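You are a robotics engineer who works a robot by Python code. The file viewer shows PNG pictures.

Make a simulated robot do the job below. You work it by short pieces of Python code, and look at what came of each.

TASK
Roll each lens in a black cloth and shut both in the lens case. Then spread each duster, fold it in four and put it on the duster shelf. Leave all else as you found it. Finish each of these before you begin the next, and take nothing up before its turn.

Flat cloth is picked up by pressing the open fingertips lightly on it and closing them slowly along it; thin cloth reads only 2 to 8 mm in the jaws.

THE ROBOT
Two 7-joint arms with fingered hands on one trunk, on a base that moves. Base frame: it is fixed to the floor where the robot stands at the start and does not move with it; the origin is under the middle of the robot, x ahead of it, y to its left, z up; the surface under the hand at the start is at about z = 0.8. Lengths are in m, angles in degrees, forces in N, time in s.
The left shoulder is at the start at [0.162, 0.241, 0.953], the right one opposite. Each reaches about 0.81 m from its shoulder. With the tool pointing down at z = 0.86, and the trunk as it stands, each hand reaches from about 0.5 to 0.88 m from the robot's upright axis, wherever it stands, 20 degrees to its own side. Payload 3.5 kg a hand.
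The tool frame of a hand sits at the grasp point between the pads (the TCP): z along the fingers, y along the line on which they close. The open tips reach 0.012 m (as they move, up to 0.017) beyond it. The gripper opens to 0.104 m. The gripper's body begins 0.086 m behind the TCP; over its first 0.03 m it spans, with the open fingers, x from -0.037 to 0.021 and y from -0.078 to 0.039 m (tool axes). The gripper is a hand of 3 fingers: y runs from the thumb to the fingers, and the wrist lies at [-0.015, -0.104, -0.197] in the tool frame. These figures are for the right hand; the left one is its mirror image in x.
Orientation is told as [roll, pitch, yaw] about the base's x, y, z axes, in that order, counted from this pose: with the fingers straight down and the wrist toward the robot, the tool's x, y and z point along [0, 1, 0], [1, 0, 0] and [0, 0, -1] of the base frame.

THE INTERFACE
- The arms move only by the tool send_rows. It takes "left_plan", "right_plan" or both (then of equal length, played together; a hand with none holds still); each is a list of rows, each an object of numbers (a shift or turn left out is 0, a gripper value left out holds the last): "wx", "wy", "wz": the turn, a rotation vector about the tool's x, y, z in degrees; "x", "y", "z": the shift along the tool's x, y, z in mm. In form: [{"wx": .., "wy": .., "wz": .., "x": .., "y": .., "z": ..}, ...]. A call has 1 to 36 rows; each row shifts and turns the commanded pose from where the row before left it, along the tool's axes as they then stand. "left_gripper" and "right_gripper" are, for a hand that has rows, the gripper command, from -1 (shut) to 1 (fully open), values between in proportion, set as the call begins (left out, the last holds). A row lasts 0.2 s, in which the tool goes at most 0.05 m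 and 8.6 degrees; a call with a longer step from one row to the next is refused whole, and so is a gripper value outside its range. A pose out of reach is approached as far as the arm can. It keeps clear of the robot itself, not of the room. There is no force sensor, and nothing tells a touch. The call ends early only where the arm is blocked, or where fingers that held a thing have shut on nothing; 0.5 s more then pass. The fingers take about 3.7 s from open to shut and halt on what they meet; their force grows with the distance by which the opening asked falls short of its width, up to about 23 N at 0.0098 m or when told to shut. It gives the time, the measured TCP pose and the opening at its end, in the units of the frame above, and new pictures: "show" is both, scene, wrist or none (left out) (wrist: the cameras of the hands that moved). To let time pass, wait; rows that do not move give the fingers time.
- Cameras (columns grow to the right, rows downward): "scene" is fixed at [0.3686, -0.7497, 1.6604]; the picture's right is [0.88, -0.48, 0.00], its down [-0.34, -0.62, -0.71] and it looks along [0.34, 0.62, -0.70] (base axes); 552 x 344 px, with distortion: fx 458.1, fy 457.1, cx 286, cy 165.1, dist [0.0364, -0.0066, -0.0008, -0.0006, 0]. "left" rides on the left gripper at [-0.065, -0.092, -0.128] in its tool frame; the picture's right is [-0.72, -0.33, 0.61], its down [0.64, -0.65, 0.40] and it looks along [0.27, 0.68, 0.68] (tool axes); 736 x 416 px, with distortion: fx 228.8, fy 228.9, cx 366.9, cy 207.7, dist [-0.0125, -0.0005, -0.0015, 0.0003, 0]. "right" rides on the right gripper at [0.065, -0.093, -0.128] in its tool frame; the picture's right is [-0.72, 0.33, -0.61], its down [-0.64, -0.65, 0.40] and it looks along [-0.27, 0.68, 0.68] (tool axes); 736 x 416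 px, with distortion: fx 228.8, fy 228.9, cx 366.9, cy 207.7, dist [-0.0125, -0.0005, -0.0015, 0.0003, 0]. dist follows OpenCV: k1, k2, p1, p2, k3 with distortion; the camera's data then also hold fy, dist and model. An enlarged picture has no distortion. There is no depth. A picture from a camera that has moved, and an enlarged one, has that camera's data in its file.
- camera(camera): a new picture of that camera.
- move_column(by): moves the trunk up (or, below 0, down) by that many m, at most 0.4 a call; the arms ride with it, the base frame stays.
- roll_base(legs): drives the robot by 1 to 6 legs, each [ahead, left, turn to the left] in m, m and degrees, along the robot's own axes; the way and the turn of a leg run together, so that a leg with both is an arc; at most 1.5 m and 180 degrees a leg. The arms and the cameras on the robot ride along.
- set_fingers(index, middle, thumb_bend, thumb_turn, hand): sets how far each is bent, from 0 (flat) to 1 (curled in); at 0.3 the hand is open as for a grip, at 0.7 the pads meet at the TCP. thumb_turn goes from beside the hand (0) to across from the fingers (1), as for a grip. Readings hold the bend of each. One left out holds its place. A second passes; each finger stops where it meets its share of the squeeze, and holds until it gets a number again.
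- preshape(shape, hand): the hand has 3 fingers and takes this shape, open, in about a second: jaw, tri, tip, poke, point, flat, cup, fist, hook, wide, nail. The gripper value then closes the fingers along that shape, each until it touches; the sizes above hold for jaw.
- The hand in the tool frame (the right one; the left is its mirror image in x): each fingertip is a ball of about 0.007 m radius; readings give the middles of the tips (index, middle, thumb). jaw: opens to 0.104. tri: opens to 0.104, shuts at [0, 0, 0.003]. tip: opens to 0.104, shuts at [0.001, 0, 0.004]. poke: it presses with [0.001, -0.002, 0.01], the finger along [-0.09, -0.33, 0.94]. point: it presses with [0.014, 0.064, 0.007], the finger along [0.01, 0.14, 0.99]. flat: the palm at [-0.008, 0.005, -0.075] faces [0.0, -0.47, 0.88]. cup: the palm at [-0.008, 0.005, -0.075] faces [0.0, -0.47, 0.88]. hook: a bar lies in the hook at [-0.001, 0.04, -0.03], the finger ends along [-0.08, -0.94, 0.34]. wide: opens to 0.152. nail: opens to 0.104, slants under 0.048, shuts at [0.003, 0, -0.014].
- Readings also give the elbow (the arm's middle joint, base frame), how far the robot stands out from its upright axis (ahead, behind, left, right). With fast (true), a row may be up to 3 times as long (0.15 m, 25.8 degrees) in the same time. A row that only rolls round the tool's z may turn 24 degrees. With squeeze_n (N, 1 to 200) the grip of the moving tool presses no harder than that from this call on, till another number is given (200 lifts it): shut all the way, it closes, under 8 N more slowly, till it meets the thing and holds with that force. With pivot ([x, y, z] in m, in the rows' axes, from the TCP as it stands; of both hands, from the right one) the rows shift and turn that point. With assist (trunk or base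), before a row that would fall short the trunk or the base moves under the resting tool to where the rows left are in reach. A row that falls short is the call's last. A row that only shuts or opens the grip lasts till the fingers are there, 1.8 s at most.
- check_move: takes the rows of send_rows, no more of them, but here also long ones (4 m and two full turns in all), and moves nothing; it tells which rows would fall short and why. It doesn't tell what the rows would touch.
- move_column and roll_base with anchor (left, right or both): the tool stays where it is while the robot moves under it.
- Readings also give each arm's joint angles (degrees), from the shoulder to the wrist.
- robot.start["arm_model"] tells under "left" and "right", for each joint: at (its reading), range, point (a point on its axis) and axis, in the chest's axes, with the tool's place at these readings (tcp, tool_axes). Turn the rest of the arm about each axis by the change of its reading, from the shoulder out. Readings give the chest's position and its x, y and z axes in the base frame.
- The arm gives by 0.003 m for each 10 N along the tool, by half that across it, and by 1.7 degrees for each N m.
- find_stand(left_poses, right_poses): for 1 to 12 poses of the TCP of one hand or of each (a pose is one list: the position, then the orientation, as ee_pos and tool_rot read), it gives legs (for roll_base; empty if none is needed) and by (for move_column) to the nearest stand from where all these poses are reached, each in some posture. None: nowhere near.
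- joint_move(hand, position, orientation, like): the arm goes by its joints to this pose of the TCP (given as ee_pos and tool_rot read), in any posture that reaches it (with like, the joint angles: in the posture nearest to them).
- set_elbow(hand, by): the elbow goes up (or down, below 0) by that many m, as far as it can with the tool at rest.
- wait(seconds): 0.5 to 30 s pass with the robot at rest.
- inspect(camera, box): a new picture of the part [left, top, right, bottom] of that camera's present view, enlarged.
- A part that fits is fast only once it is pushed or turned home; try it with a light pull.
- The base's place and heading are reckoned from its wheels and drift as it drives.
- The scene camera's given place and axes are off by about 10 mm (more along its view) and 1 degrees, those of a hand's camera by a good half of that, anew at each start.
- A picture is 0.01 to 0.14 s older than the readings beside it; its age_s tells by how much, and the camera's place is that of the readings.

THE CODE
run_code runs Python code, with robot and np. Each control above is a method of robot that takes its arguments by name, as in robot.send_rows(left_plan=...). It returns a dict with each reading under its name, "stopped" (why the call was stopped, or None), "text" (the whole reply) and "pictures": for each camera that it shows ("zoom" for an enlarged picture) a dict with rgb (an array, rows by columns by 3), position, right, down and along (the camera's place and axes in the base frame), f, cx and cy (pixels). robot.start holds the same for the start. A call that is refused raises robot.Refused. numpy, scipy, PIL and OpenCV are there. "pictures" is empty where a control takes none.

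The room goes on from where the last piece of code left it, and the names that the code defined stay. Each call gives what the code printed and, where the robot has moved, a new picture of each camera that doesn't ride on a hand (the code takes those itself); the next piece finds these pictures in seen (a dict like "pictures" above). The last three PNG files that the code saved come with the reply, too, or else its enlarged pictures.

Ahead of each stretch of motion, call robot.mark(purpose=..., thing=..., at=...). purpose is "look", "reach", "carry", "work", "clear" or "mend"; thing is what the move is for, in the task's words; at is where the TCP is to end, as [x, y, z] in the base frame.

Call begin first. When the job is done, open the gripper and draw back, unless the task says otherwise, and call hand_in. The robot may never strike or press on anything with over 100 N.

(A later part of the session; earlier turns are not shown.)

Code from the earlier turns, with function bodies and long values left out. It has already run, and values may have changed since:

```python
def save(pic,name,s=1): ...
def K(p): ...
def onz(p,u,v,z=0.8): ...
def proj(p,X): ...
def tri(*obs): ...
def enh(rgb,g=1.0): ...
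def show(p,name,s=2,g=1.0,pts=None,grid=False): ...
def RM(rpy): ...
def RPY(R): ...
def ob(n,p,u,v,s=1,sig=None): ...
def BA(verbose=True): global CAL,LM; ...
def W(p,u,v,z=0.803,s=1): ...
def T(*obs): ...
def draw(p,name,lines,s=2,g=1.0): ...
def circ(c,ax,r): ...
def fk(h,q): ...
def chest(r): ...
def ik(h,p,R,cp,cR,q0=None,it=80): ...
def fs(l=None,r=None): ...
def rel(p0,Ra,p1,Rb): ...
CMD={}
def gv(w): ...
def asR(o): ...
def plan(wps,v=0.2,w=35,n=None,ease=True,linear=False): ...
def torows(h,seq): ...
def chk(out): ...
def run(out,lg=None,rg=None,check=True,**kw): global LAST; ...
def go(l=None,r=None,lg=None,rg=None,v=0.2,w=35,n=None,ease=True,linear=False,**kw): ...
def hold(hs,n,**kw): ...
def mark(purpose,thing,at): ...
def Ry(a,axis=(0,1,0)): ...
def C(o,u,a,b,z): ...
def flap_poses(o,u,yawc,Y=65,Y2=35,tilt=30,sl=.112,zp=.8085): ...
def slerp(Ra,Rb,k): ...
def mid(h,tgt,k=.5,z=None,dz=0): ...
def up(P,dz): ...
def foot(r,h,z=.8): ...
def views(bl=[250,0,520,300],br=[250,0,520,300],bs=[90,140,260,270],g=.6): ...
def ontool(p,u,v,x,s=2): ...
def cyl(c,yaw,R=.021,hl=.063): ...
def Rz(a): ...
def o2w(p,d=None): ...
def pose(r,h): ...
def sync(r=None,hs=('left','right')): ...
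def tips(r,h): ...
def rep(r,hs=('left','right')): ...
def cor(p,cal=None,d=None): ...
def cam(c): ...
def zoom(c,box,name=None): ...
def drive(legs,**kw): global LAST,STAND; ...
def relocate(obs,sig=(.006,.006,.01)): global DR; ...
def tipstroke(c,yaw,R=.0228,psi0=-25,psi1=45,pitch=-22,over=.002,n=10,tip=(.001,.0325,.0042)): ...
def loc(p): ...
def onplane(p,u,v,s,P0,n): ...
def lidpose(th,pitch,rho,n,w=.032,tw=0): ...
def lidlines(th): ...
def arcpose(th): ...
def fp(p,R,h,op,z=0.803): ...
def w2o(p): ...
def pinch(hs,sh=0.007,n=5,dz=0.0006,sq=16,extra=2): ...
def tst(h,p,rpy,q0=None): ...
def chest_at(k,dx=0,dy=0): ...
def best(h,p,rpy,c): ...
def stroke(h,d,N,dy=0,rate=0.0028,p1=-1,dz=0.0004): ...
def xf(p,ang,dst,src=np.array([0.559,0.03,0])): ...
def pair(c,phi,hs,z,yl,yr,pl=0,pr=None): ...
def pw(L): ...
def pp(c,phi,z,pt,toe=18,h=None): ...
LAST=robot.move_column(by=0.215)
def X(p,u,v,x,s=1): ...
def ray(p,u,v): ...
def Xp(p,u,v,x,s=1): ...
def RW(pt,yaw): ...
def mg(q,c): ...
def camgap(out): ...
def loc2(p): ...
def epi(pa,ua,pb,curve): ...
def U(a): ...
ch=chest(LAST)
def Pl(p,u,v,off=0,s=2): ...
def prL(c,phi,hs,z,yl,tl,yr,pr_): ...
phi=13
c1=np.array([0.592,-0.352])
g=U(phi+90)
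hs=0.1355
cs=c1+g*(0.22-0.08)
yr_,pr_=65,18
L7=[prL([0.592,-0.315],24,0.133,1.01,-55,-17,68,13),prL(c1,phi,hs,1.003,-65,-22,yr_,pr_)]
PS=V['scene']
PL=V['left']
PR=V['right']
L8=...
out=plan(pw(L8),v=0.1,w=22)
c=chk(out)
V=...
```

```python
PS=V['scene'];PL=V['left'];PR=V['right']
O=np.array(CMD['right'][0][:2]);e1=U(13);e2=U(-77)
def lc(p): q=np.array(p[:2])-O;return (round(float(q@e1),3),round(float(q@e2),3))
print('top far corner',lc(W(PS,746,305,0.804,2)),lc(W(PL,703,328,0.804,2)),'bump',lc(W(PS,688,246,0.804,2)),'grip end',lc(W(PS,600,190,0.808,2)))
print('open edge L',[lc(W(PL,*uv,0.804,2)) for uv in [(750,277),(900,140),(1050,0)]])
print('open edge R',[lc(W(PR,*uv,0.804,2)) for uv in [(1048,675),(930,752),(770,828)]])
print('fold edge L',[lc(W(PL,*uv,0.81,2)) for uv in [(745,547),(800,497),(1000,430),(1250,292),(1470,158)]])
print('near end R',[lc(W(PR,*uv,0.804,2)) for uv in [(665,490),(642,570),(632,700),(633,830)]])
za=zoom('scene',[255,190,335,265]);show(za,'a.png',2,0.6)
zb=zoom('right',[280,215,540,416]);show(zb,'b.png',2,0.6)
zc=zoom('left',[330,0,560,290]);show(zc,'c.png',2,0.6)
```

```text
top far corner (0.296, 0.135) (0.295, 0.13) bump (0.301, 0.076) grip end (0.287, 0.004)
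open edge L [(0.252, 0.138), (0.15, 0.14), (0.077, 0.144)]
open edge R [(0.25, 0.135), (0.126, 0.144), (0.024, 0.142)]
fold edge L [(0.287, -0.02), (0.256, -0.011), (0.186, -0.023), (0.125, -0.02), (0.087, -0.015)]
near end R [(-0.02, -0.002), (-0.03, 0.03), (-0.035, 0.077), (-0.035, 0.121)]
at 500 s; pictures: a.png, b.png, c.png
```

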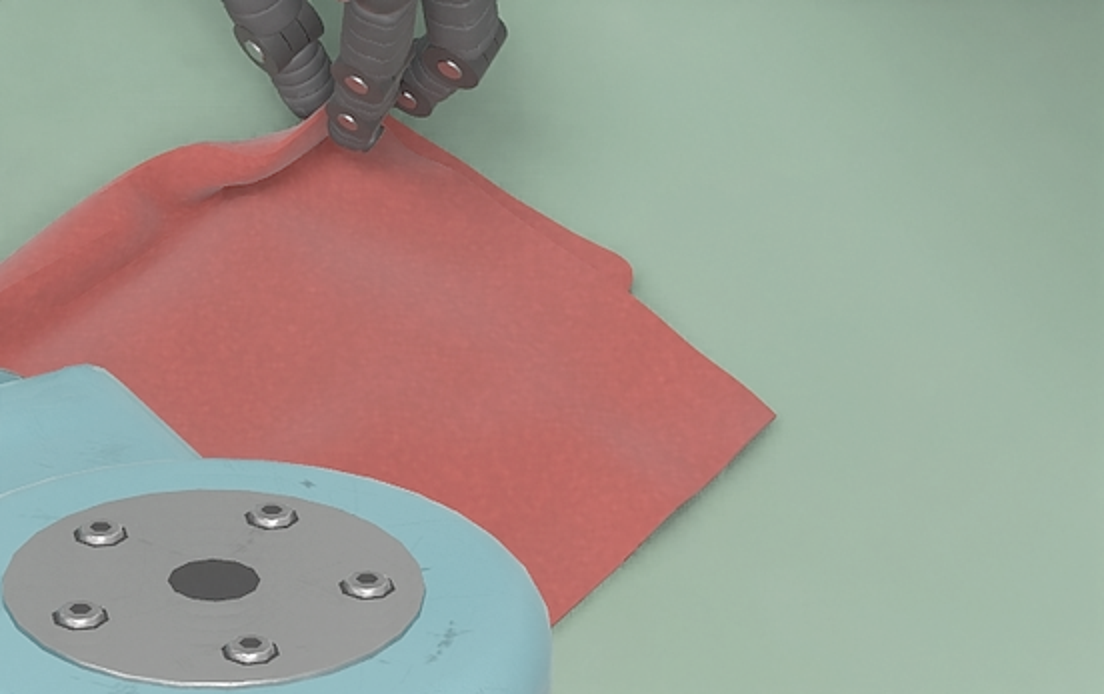

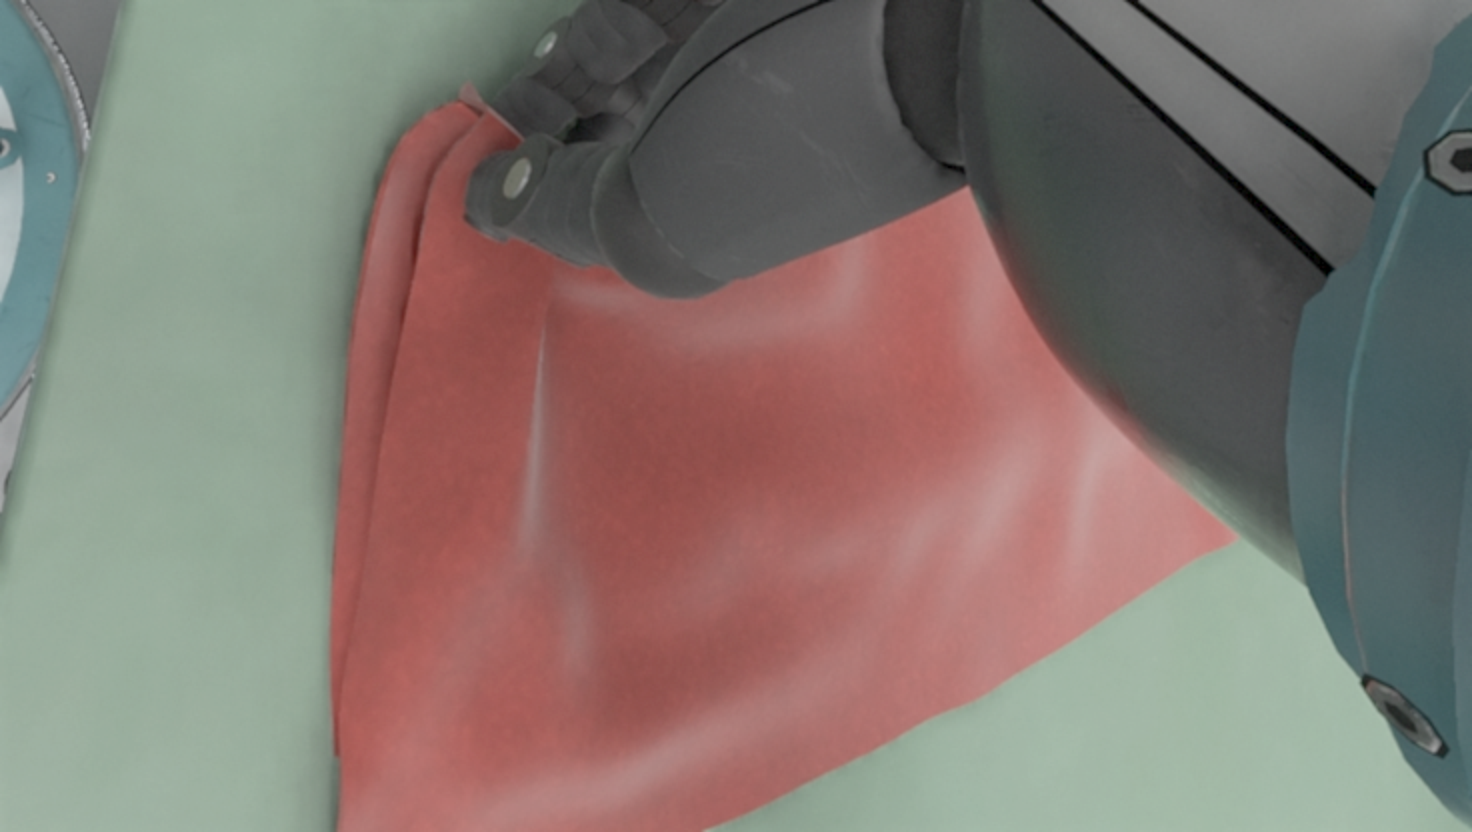

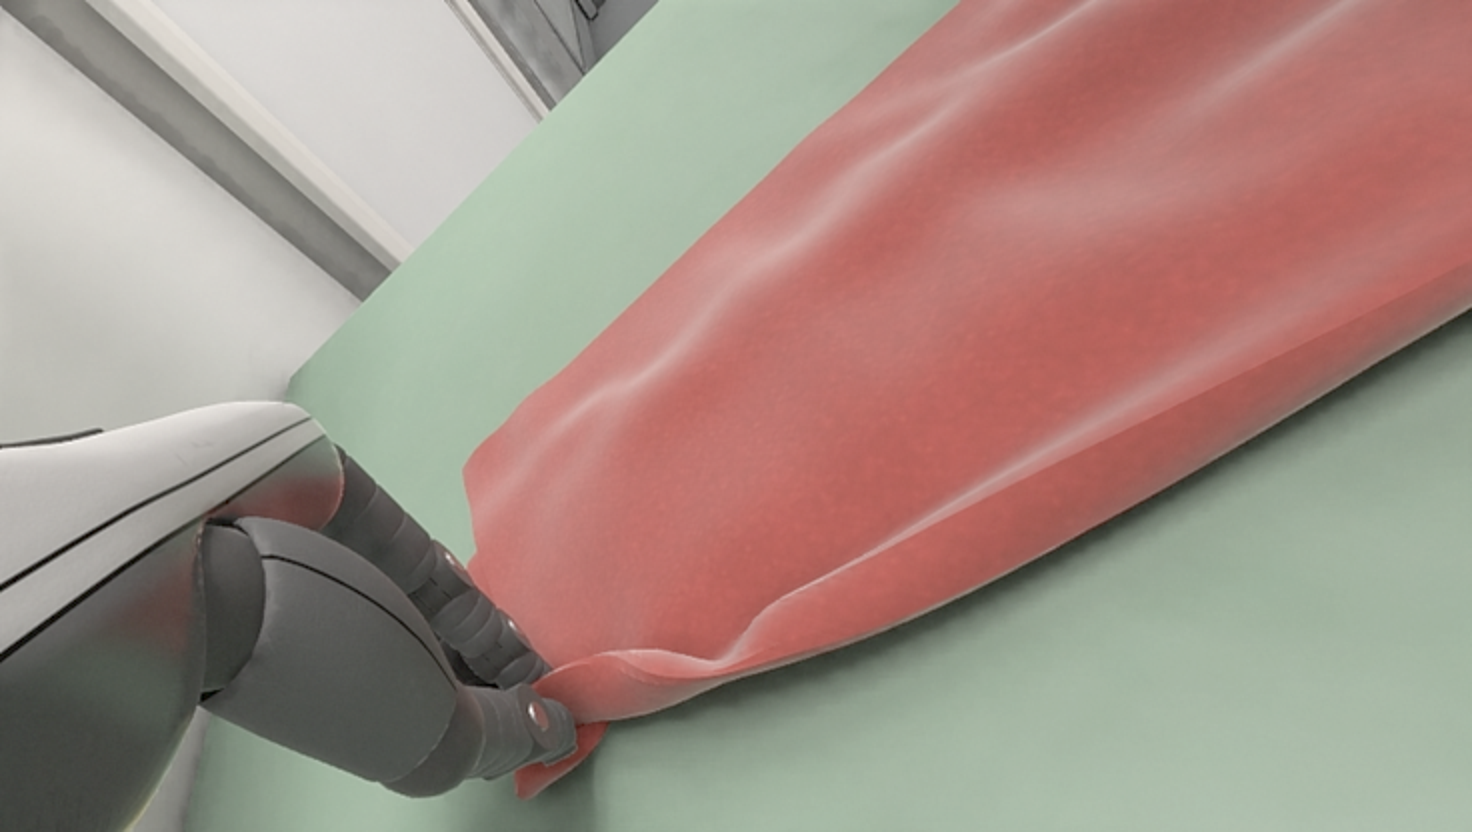

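```python
ch=chest(LAST)
def w_(a,b): return O+e1*a+e2*b
pr_=w_(-0.035+0.018,0.142-0.027);pl_=w_(0.296-0.018,0.133-0.027);print(pl_,pr_)
print([(yw,round(float(best('right',np.r_[pr_,0.811],[0,0,yw],ch)[0]),1)) for yw in (-77,-65,-50)],[(yw,round(float(best('left',np.r_[pl_,0.811],[0,0,yw],ch)[0]),1)) for yw in (-77,-65)])
hs=0.146
for c,phi,z,yl_,yr_,pl2,pr2 in [([0.555,-0.22],15,0.90,-75,-70,-8,5),([0.55,-0.2],25,0.97,-65,-60,-10,8),([0.555,-0.23],55,1.06,-38,-35,-5,8),([0.58,-0.24],90,1.135,-3,-3,-5,0),([0.60,-0.2],112,1.135,18,18,-10,-15),([0.55,-0.22],112,1.09,18,18,0,-5),([0.47,-0.255],112,0.97,15,15,15,10),([0.61,-0.2],112,0.82,18,18,0,0)]:
    q=pair(c,phi,hs,z,yl_,yr_,pl2,pr2);print(c,phi,z,q[0][0].round(3),q[1][0].round(3),mg(q,ch))
```

```text
[ 0.7048 -0.2069] [ 0.4193 -0.282 ]
[(-77, 12.8), (-65, 12.8), (-50, 13.6)] [(-77, 31.8), (-65, 37.5)]
[0.555, -0.22] 15 0.9 [ 0.696 -0.182  0.9  ] [ 0.414 -0.258  0.9  ] [49.7, 11.3]
[0.55, -0.2] 25 0.97 [ 0.682 -0.138  0.97 ] [ 0.418 -0.262  0.97 ] [56.4, 14.9]
[0.555, -0.23] 55 1.06 [ 0.639 -0.11   1.06 ] [ 0.471 -0.35   1.06 ] [29.3, 8.5]
[0.58, -0.24] 90 1.135 [ 0.58  -0.094  1.135] [ 0.58  -0.386  1.135] [11.1, 17.4]
[0.6, -0.2] 112 1.135 [ 0.545 -0.065  1.135] [ 0.655 -0.335  1.135] [1.5, 24.5]
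[0.55, -0.22] 112 1.09 [ 0.495 -0.085  1.09 ] [ 0.605 -0.355  1.09 ] [-15.6, 18.5]
[0.47, -0.255] 112 0.97 [ 0.415 -0.12   0.97 ] [ 0.525 -0.39   0.97 ] [-33.4, 12.0]
[0.61, -0.2] 112 0.82 [ 0.555 -0.065  0.82 ] [ 0.665 -0.335  0.82 ] [27.7, 15.9]
at 500 s; pictures: none, as the robot has not moved
```

```python
def prW(c,phi,hs,z,yl,tl,yr,tr):
    e=U(phi);return ((np.r_[np.array(c)+e*hs,z],RW(tl,yl)),(np.r_[np.array(c)-e*hs,z],RW(tr,yr)))
for phi in (15,25):
  g=U(phi+90);c0=np.array([0.562,-0.345])
  for yr_,tr in [(-65,10),(-65,22),(-45,22),(-85,15)]:
    print(phi,yr_,tr,[mg(prW(c0+g*s,phi,0.146,z,phi-90,tl,yr_,tr),ch) for s,z,tl in [(0,1.13,-30),(0.06,1.09,-27),(0.14,1.02,-20),(0.21,0.965,-12),(0.05,0.82,0)]])
```

```text
15 -65 10 [[40.8, 14.4], [44.2, 19.9], [40.1, 8.3], [43.4, -18.2], [29.7, 19.4]]
15 -65 22 [[40.8, 17.8], [44.2, 21.7], [40.1, 11.5], [43.4, -2.4], [29.7, 21.0]]
15 -45 22 [[40.8, 14.6], [44.2, 18.6], [40.1, 15.1], [43.4, 2.6], [29.7, 23.3]]
15 -85 15 [[40.8, 15.9], [44.2, 19.3], [40.1, 9.1], [43.4, -15.0], [29.7, 19.3]]
25 -65 10 [[43.9, 12.4], [33.8, 14.8], [27.6, 12.2], [28.2, 0.0], [39.7, 19.5]]
25 -65 22 [[43.9, 16.9], [33.8, 21.6], [27.6, 16.1], [28.2, 3.9], [39.7, 21.2]]
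25 -45 22 [[43.9, 13.2], [33.8, 13.9], [27.6, 19.4], [28.2, 6.1], [39.7, 23.1]]
25 -85 15 [[43.9, 15.1], [33.8, 19.8], [27.6, 13.8], [28.2, 2.0], [39.7, 19.7]]
at 500 s; pictures: none, as the robot has not moved
```

```python
import inspect as _i
V=views([150,0,650,400],[100,0,600,400],[90,130,300,290])
print(inspect if 'inspect' in globals() else '')
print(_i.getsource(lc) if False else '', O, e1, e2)
```

```text
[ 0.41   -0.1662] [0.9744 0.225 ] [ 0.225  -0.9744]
at 500 s; pictures: a.png, b.png, c.png
```

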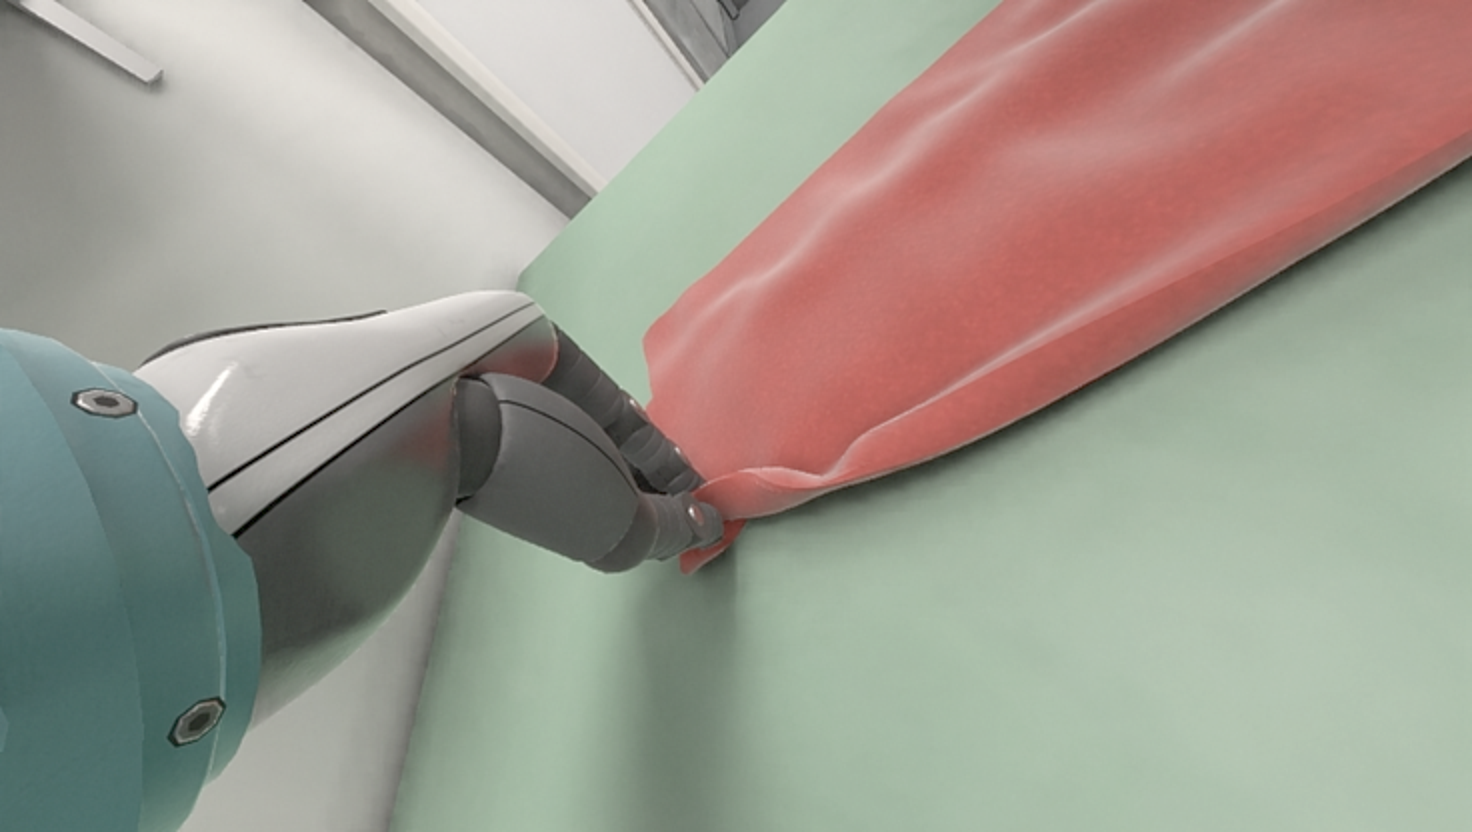

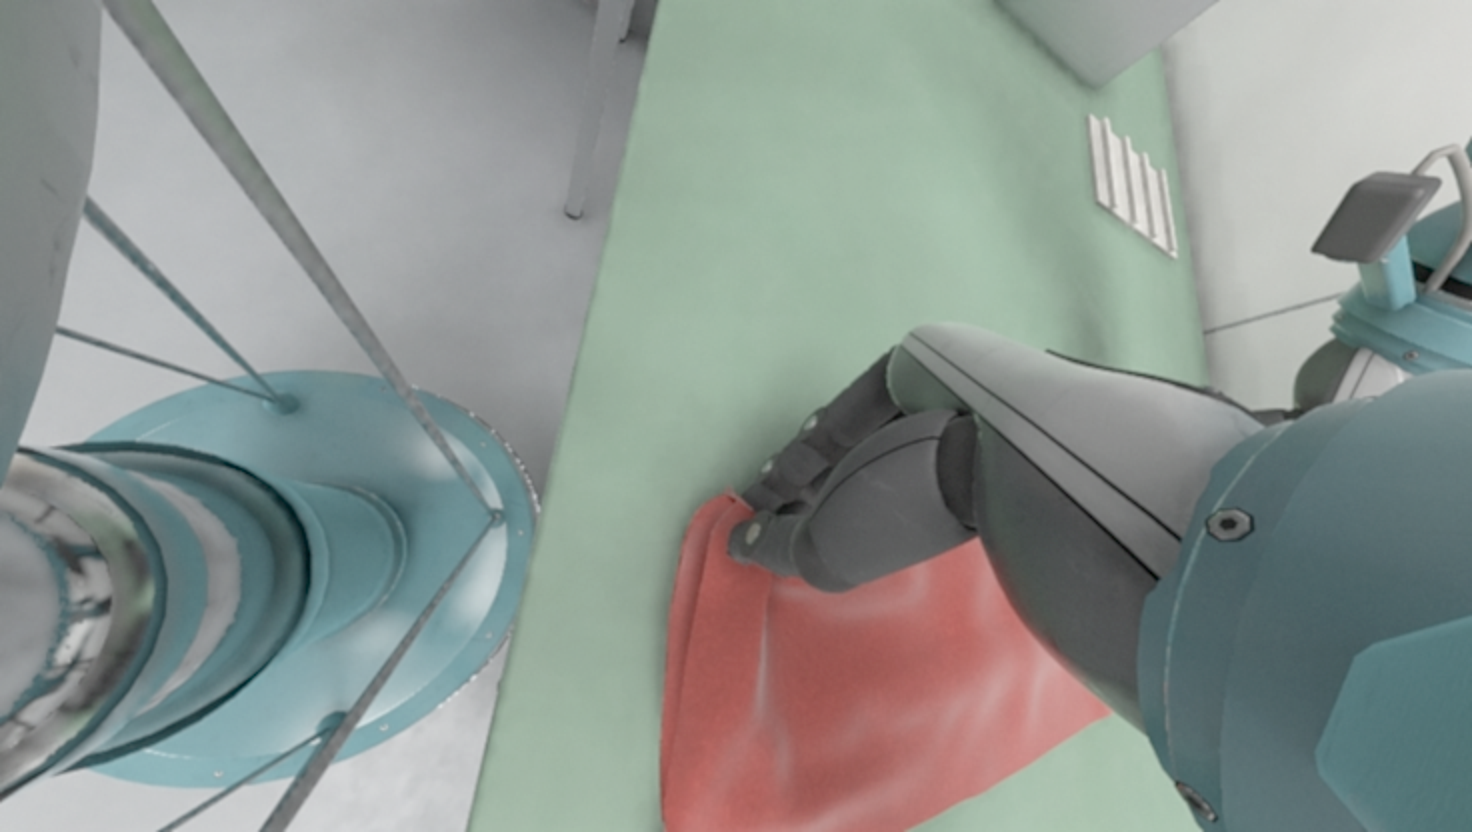

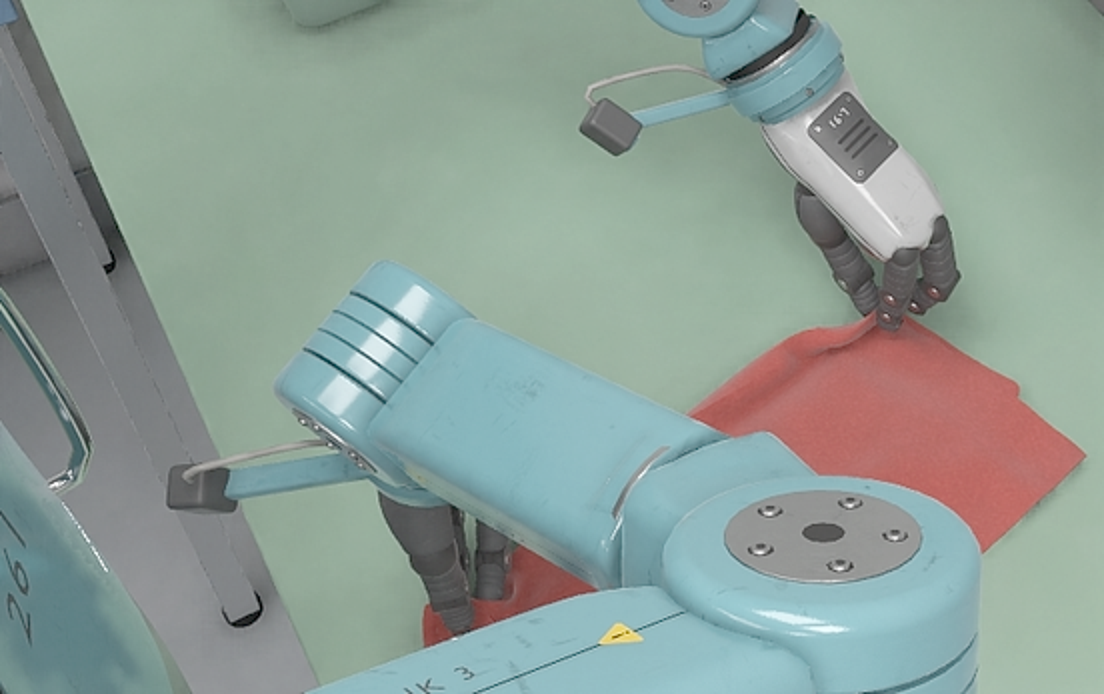

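```python
pl_,Rl_=CMD['left'];pr_,Rr_=CMD['right']
mark('mend','red duster',[0.705,-0.207,0.85])
out={'left':[(pl_+[0,0,dz],Rl_) for dz in (0,0.0,0.002,0.005,0.01,0.016)],'right':[(pr_+[0,0,dz],Rr_) for dz in (0,0.0,0.002,0.005,0.01,0.016)]}
print(chk(out))
c=chest(LAST)
for y in (-60,-65,-70,-77): print(y, best('right',np.array([0.419,-0.282,0.812]),[0,0,y],c)[0], best('right',np.array([0.419,-0.282,0.86]),[0,0,y],c)[0], best('right',np.array([0.40,-0.25,0.98]),[0,0,y],c)[0])
for y in (65,80,90,103): print(y, best('right',np.array([0.419,-0.282,0.812]),[0,0,y],c)[0], best('right',np.array([0.419,-0.282,0.86]),[0,0,y],c)[0], best('right',np.array([0.40,-0.25,0.98]),[0,0,y],c)[0])
for y in (-40,-20,0,20,40): print(y, [round(best('right',np.array([x,-0.25,0.87]),[0,p,y],c)[0],1) for x,p in ((0.42,0),(0.42,18),(0.45,0),(0.45,18))])
```

```text
['every row is in reach']
-60 12.93151027872989 11.578458315178763 5.163451878538012
-65 12.763855931719618 11.538526876398645 5.195449597760049
-70 12.692120095004093 11.598055017687035 5.327130937976921
-77 12.748965116037093 11.841356697365082 5.674252435705981
65 5.633289148068513 10.461809721111479 0.977454708875257
80 16.084222336372335 17.72994571481415 5.051338103665273
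90 18.55385436525478 18.509406097807812 8.481729999067596
103 4.243839282530615 3.8431194163599685 7.9350368676136895
-40 [np.float64(8.7), np.float64(25.0), np.float64(11.4), np.float64(26.7)]
-20 [np.float64(12.0), np.float64(25.1), np.float64(15.6), np.float64(29.4)]
0 [np.float64(17.9), np.float64(23.2), np.float64(20.5), np.float64(27.6)]
20 [np.float64(8.1), np.float64(22.3), np.float64(8.0), np.float64(26.9)]
40 [np.float64(-3.7), np.float64(22.6), np.float64(2.3), np.float64(27.4)]
at 500 s; pictures: scene
```

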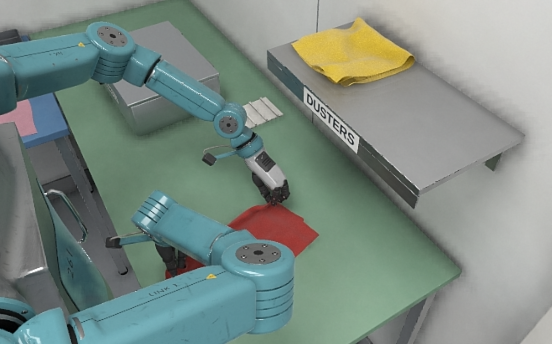

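```python
r=run(out,lg=gv(0.028),rg=gv(0.028))
V=views([250,60,560,330],[180,60,490,330],None)
```

```text
left [ 0.674  -0.1058  0.8395] [  3.7  -1.9 -65. ] err [-0.1 -0.6 -0.5] [-0.2 -0.2  0.1] w 0.0282 tips [[-0.006, 0.02, 0.004], [0.011, 0.021, 0.004], [-0.0004, -0.0221, 0.0025]] q [80.4, 37.0, -108.5, 78.4, 106.1, -24.7, -39.5]
right [ 0.4107 -0.167   0.8393] [-0.2 18.2 64.8] err [ 0.6 -0.8 -0.7] [-0.3 -0.1 -0.1] w 0.0285 tips [[0.0056, 0.0212, 0.0042], [-0.011, 0.0212, 0.0036], [-0.0003, -0.0215, 0.0026]] q [79.0, -1.5, -113.3, 103.4, -128.2, 60.8, -126.4]
t 502.2 stopped None chest [0.1705, -0.2515, 1.2504] base [0.1319, -0.2549, -0.6]
at 502 s; pictures: scene, a.png, b.png
```

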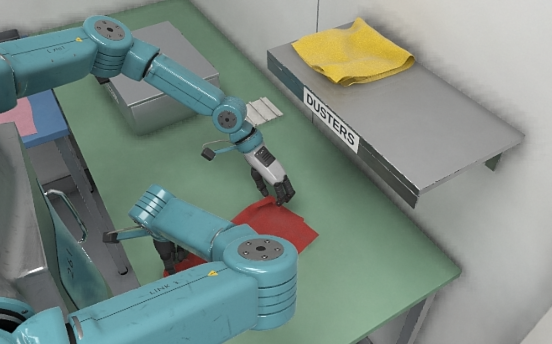

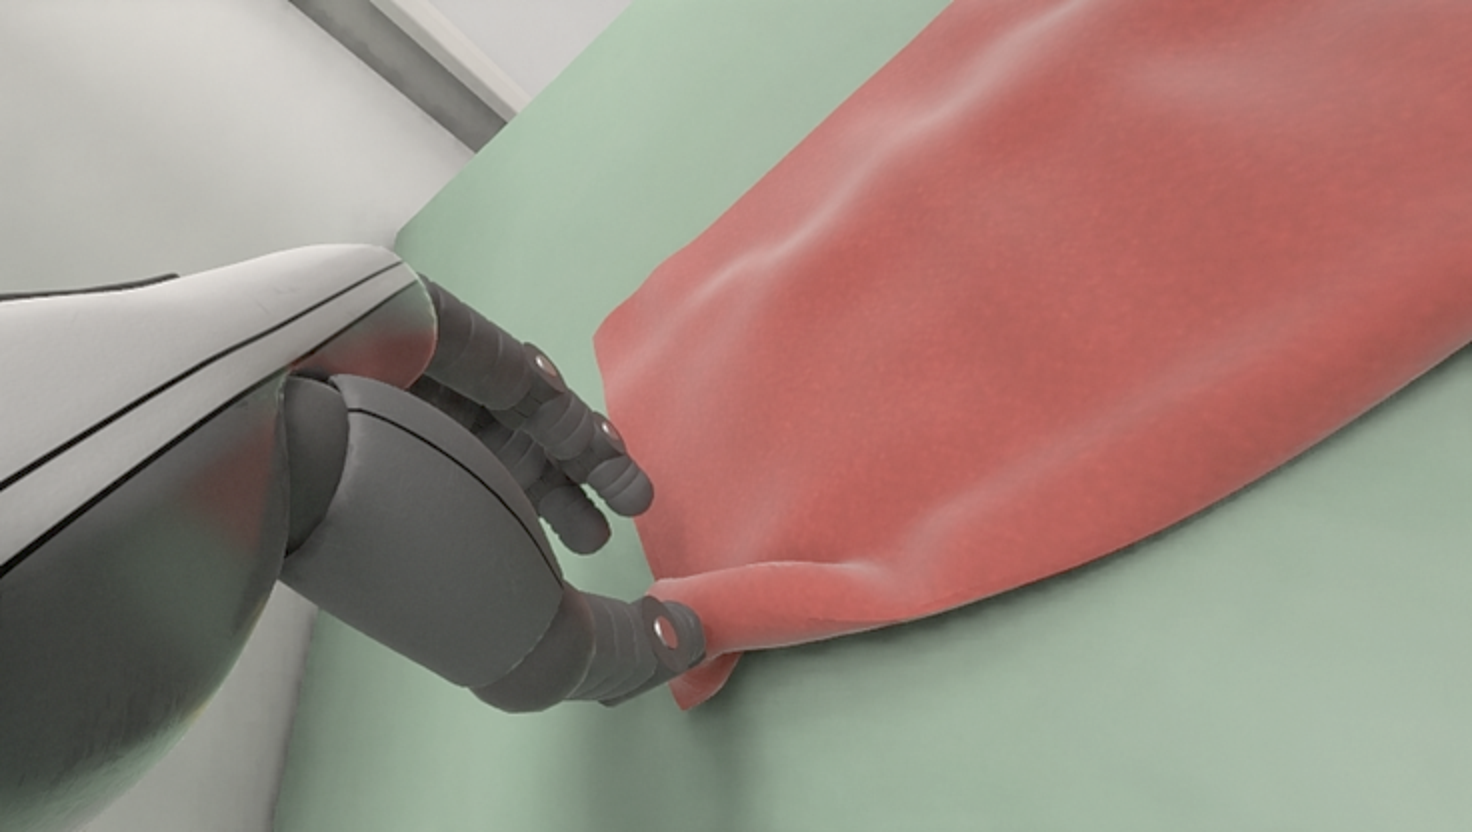

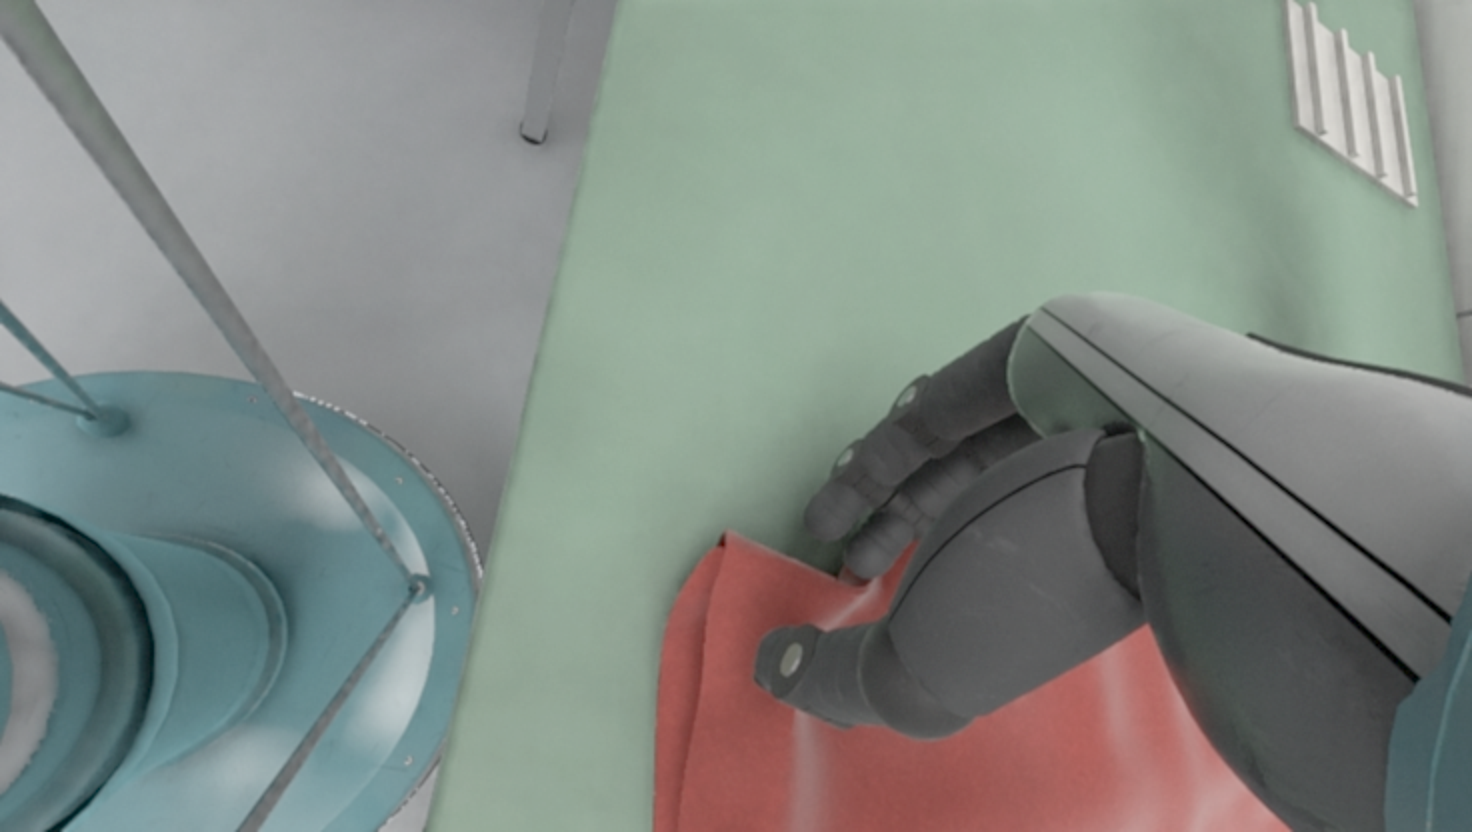

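```python
out=plan({'left':[((0.684,-0.125,0.862),[2,-1,-68]),((0.697,-0.165,0.868),[0,0,-73]),((0.705,-0.200,0.855),[0,0,-77])],
 'right':[((0.416,-0.20,0.866),[0,18,35]),((0.42,-0.25,0.872),[0,12,-25]),((0.419,-0.275,0.855),[0,0,-70])]},v=0.2,w=40)
print(len(out['left']),chk(out),min(camgap(out)))
r=run(out)
V=views([150,0,650,400],[100,0,600,400],[90,150,330,310])
```

```text
20 ["right hand would fall short: row 12, 13, 14, 15, 16, 17, 18, 19 (row 12: the arm would meet the robot's body; short by 0.005 m and 7.0 degrees; another posture of the arm reaches the last pose; with assist the robot looks for a place from which the rows are in reach)"] 0.172
NOT RUN ["right hand would fall short: row 12, 13, 14, 15, 16, 17, 18, 19 (row 12: the arm would meet the robot's body; short by 0.005 m and 7.0 degrees; another posture of the arm reaches the last pose; with assist the robot looks for a place from which the rows are in reach)"]
Traceback (most recent call last):
  File "code225", line 4, in <module>
    r=run(out)
  File "code11", line 53, in run
    print('NOT RUN',c);raise RuntimeError('reach')
                       ^^^^^^^^^^^^^^^^^^^^^^^^^^^
RuntimeError: reach
at 502 s; pictures: scene
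```

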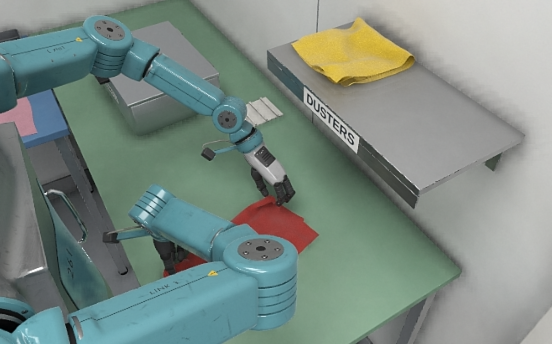

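```python
for x1,x2,p1,p2,yf in [(0.46,0.47,18,12,-70),(0.48,0.49,12,5,-70),(0.48,0.49,5,0,-77),(0.50,0.50,10,0,-77),(0.47,0.48,10,0,-77)]:
    out=plan({'left':[((0.684,-0.125,0.862),[2,-1,-68]),((0.697,-0.165,0.868),[0,0,-73]),((0.705,-0.200,0.855),[0,0,-77])],
     'right':[((x1,-0.21,0.866),[0,p1,35]),((x2,-0.26,0.872),[0,p2,-25]),((0.419,-0.275,0.855),[0,0,yf])]},v=0.2,w=40)
    print(len(out['left']),chk(out),min(camgap(out)))
```

```text
20 ['every row is in reach'] 0.171
20 ['every row is in reach'] 0.165
21 ['every row is in reach'] 0.157
20 ['every row is in reach'] 0.154
20 ['every row is in reach'] 0.16
at 502 s; pictures: scene
```

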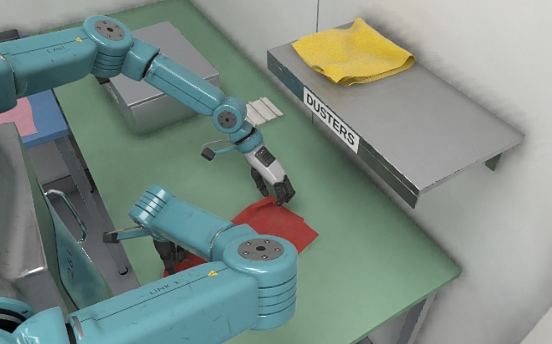

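```python
out=plan({'left':[((0.684,-0.125,0.862),[2,-1,-68]),((0.697,-0.165,0.868),[0,0,-73]),((0.705,-0.200,0.855),[0,0,-77])],
     'right':[((0.465,-0.21,0.866),[0,14,35]),((0.475,-0.26,0.872),[0,6,-25]),((0.419,-0.275,0.855),[0,0,-75])]},v=0.2,w=40)
r=run(out)
V=views([150,0,650,400],[100,0,600,400],[90,150,330,310])
```

```text
left [ 0.7054 -0.2008  0.8542] [ -0.3   0.  -77.1] err [ 0.4 -0.8 -0.8] [-0.1  0.3 -0.1] w 0.0282 tips [[-0.006, 0.02, 0.004], [0.011, 0.021, 0.004], [-0.0004, -0.0221, 0.0025]] q [77.9, 15.6, -99.1, 51.5, 118.6, -44.0, -58.7]
right [ 0.4193 -0.2761  0.8542] [  0.1  -0.3 -75. ] err [ 0.3 -1.1 -0.8] [-0.3 -0.2  0. ] w 0.0285 tips [[0.0056, 0.0212, 0.0042], [-0.011, 0.0212, 0.0036], [-0.0003, -0.0215, 0.0026]] q [71.6, -6.2, -110.4, 100.4, -111.0, 115.2, 10.0]
t 506.7 stopped None chest [0.1706, -0.2516, 1.2503] base [0.1319, -0.2549, -0.6]
at 507 s; pictures: scene, a.png, b.png, c.png
```

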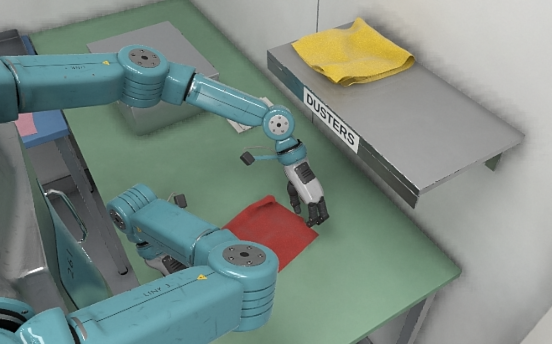

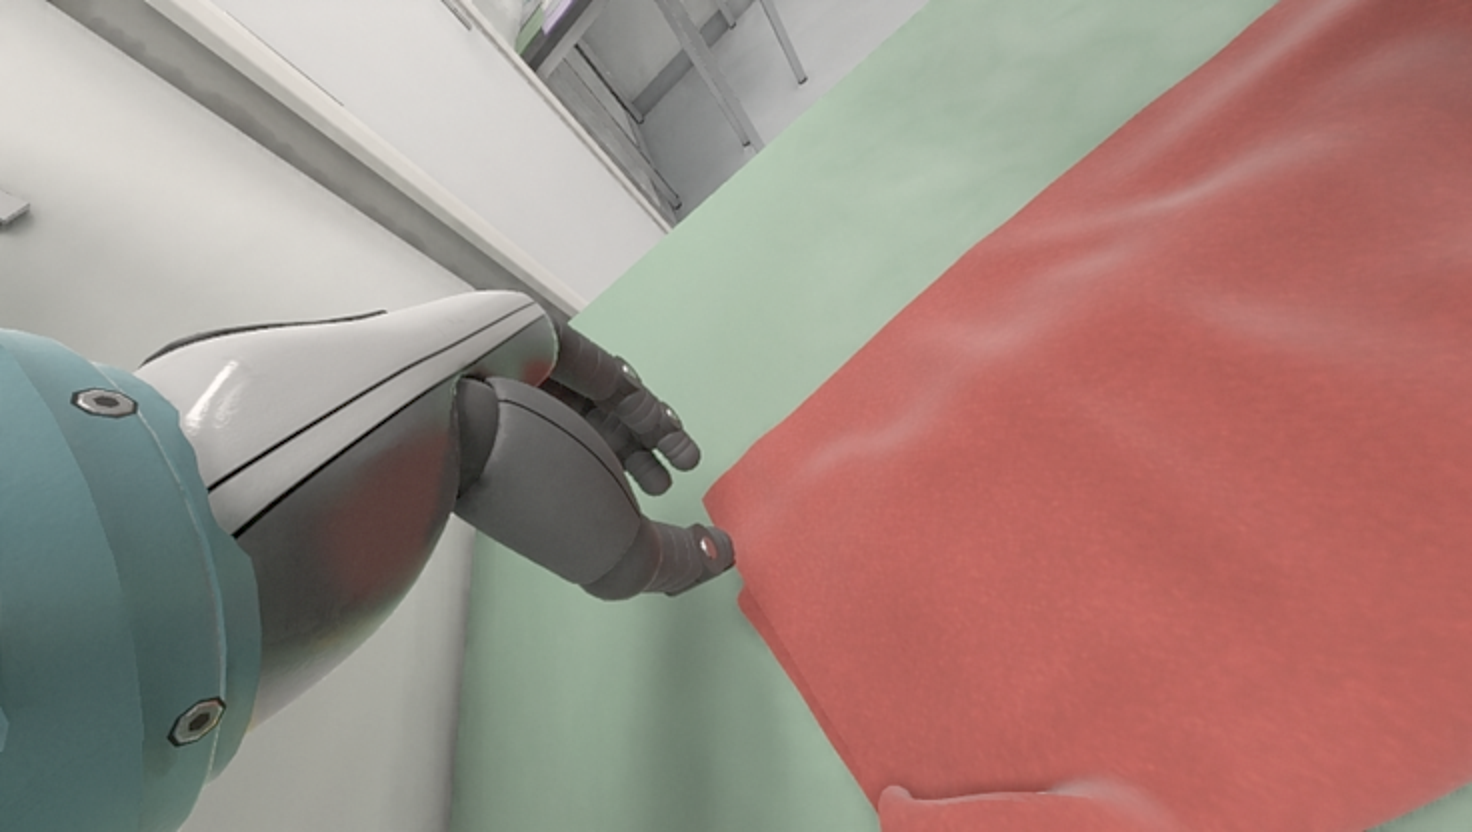

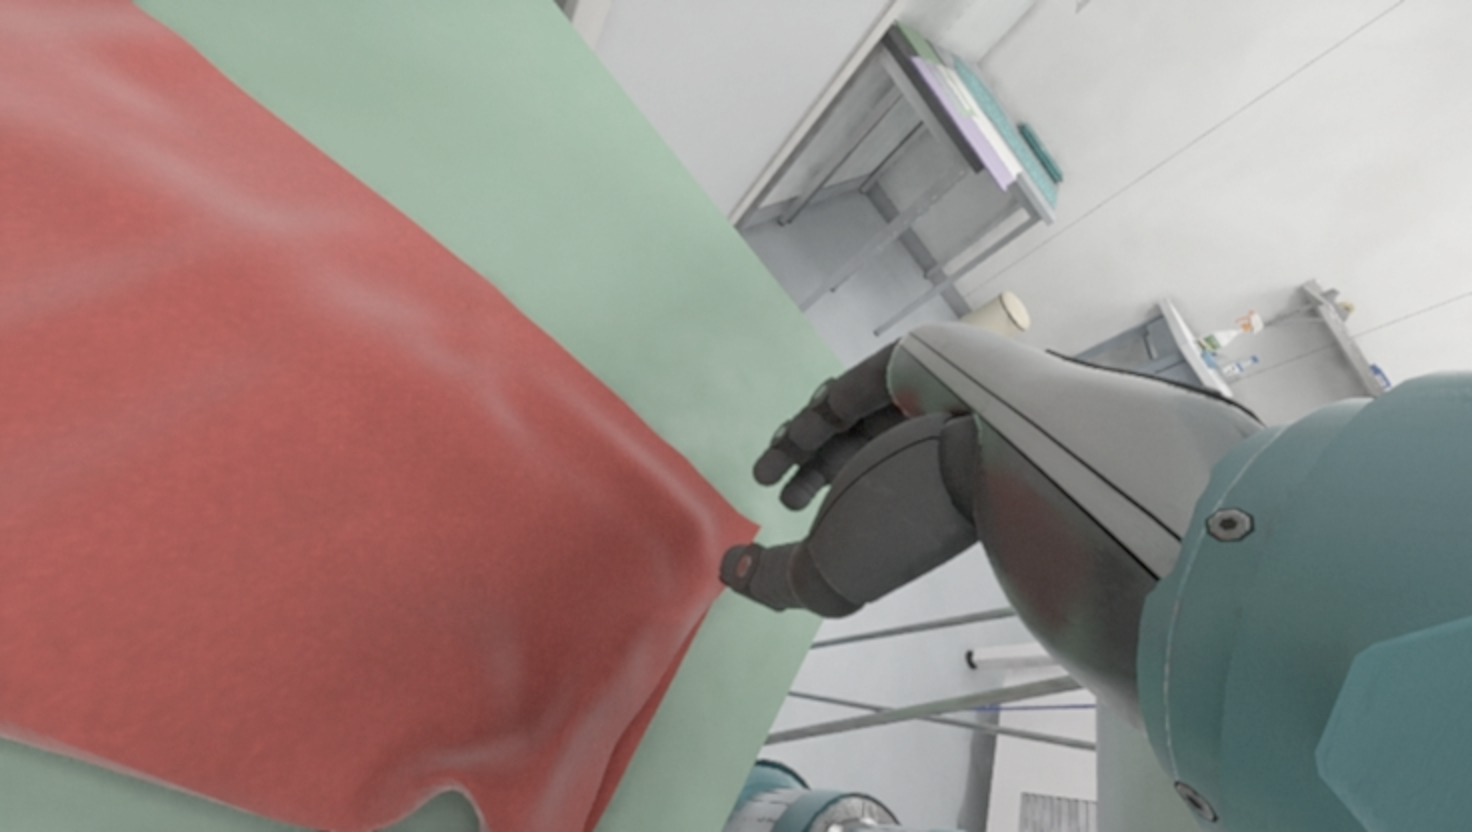

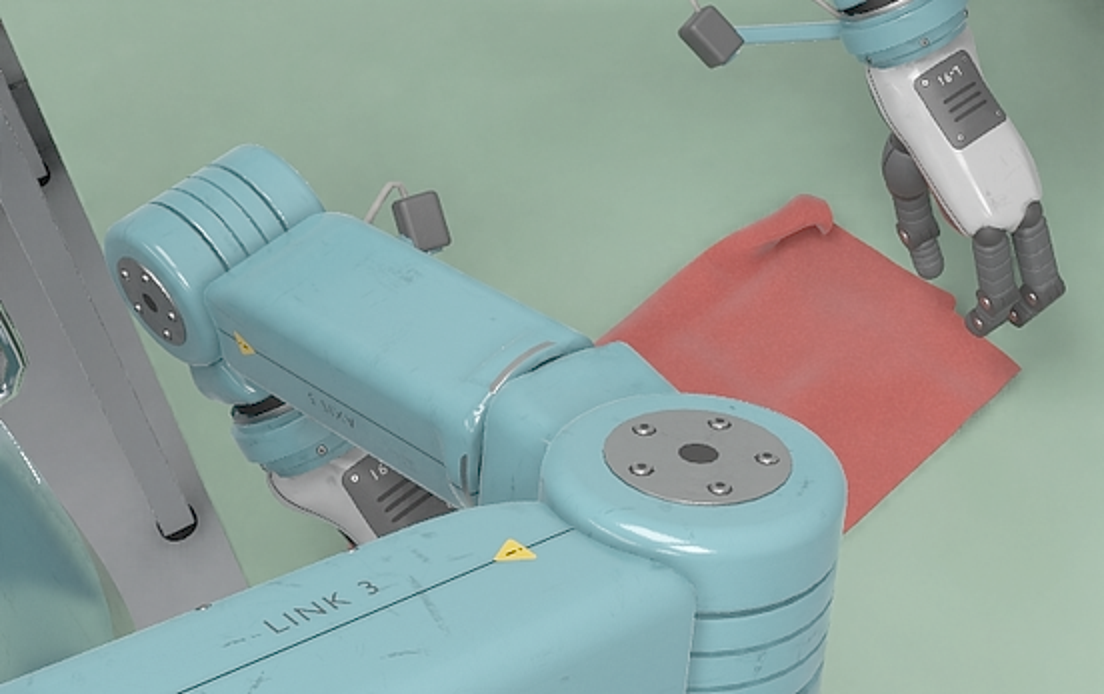

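```python
L=V['left'];Rr=V['right']
for nm,p,pts in [('L',L,[(703,498),(755,440),(860,355),(980,240),(1280,0),(738,570),(738,600),(800,690),(880,815),(880,430),(1000,340),(1150,200)]),
                 ('R',Rr,[(758,527),(690,462),(500,292),(135,0),(722,590),(660,690),(610,770),(600,820),(705,520),(610,430),(470,370),(280,225)])]:
    for u,v in pts:
        w=W(p,u,v,0.802,2);print(nm,(u,v),w.round(4),np.round(lc(w),3))
print(W(V['scene'],1021,368,0.802,2))
Vz=views([300,170,460,300],[270,180,430,310],None)
```

```text
L (703, 498) [ 0.7282 -0.2308  0.802 ] [0.295 0.135]
L (755, 440) [ 0.6919 -0.2467  0.802 ] [0.256 0.142]
L (860, 355) [ 0.6306 -0.26    0.802 ] [0.194 0.141]
L (980, 240) [ 0.5665 -0.2815  0.802 ] [0.127 0.148]
L (1280, 0) [ 0.4527 -0.3038  0.802 ] [0.011 0.144]
L (738, 570) [ 0.7185 -0.1893  0.802 ] [0.295 0.092]
L (738, 600) [ 0.722 -0.177  0.802] [0.302 0.081]
L (800, 690) [ 0.7053 -0.1386  0.802 ] [0.294 0.04 ]
L (880, 815) [ 0.6909 -0.1013  0.802 ] [ 0.288 -0.   ]
L (880, 430) [ 0.6383 -0.2206  0.802 ] [0.21  0.104]
L (1000, 340) [ 0.5851 -0.2324  0.802 ] [0.156 0.104]
L (1150, 200) [ 0.5227 -0.2551  0.802 ] [0.09  0.112]
R (758, 527) [ 0.4025 -0.3114  0.802 ] [-0.04  0.14]
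R (690, 462) [ 0.4514 -0.3036  0.802 ] [0.009 0.143]
R (500, 292) [ 0.5641 -0.281   0.802 ] [0.124 0.147]
R (135, 0) [ 0.7063 -0.2409  0.802 ] [0.272 0.14 ]
R (722, 590) [ 0.3961 -0.2722  0.802 ] [-0.037  0.1  ]
R (660, 690) [ 0.3901 -0.2244  0.802 ] [-0.033  0.052]
R (610, 770) [ 0.3866 -0.1959  0.802 ] [-0.029  0.024]
R (600, 820) [ 0.379  -0.1851  0.802 ] [-0.035  0.011]
R (705, 520) [ 0.425 -0.289  0.802] [-0.013  0.123]
R (610, 430) [ 0.486  -0.2799  0.802 ] [0.048 0.128]
R (470, 370) [ 0.5356 -0.2479  0.802 ] [0.104 0.108]
R (280, 225) [ 0.6097 -0.2289  0.802 ] [0.18  0.106]
[ 0.7288 -0.2284  0.802 ]
at 507 s; pictures: a.png, b.png
```

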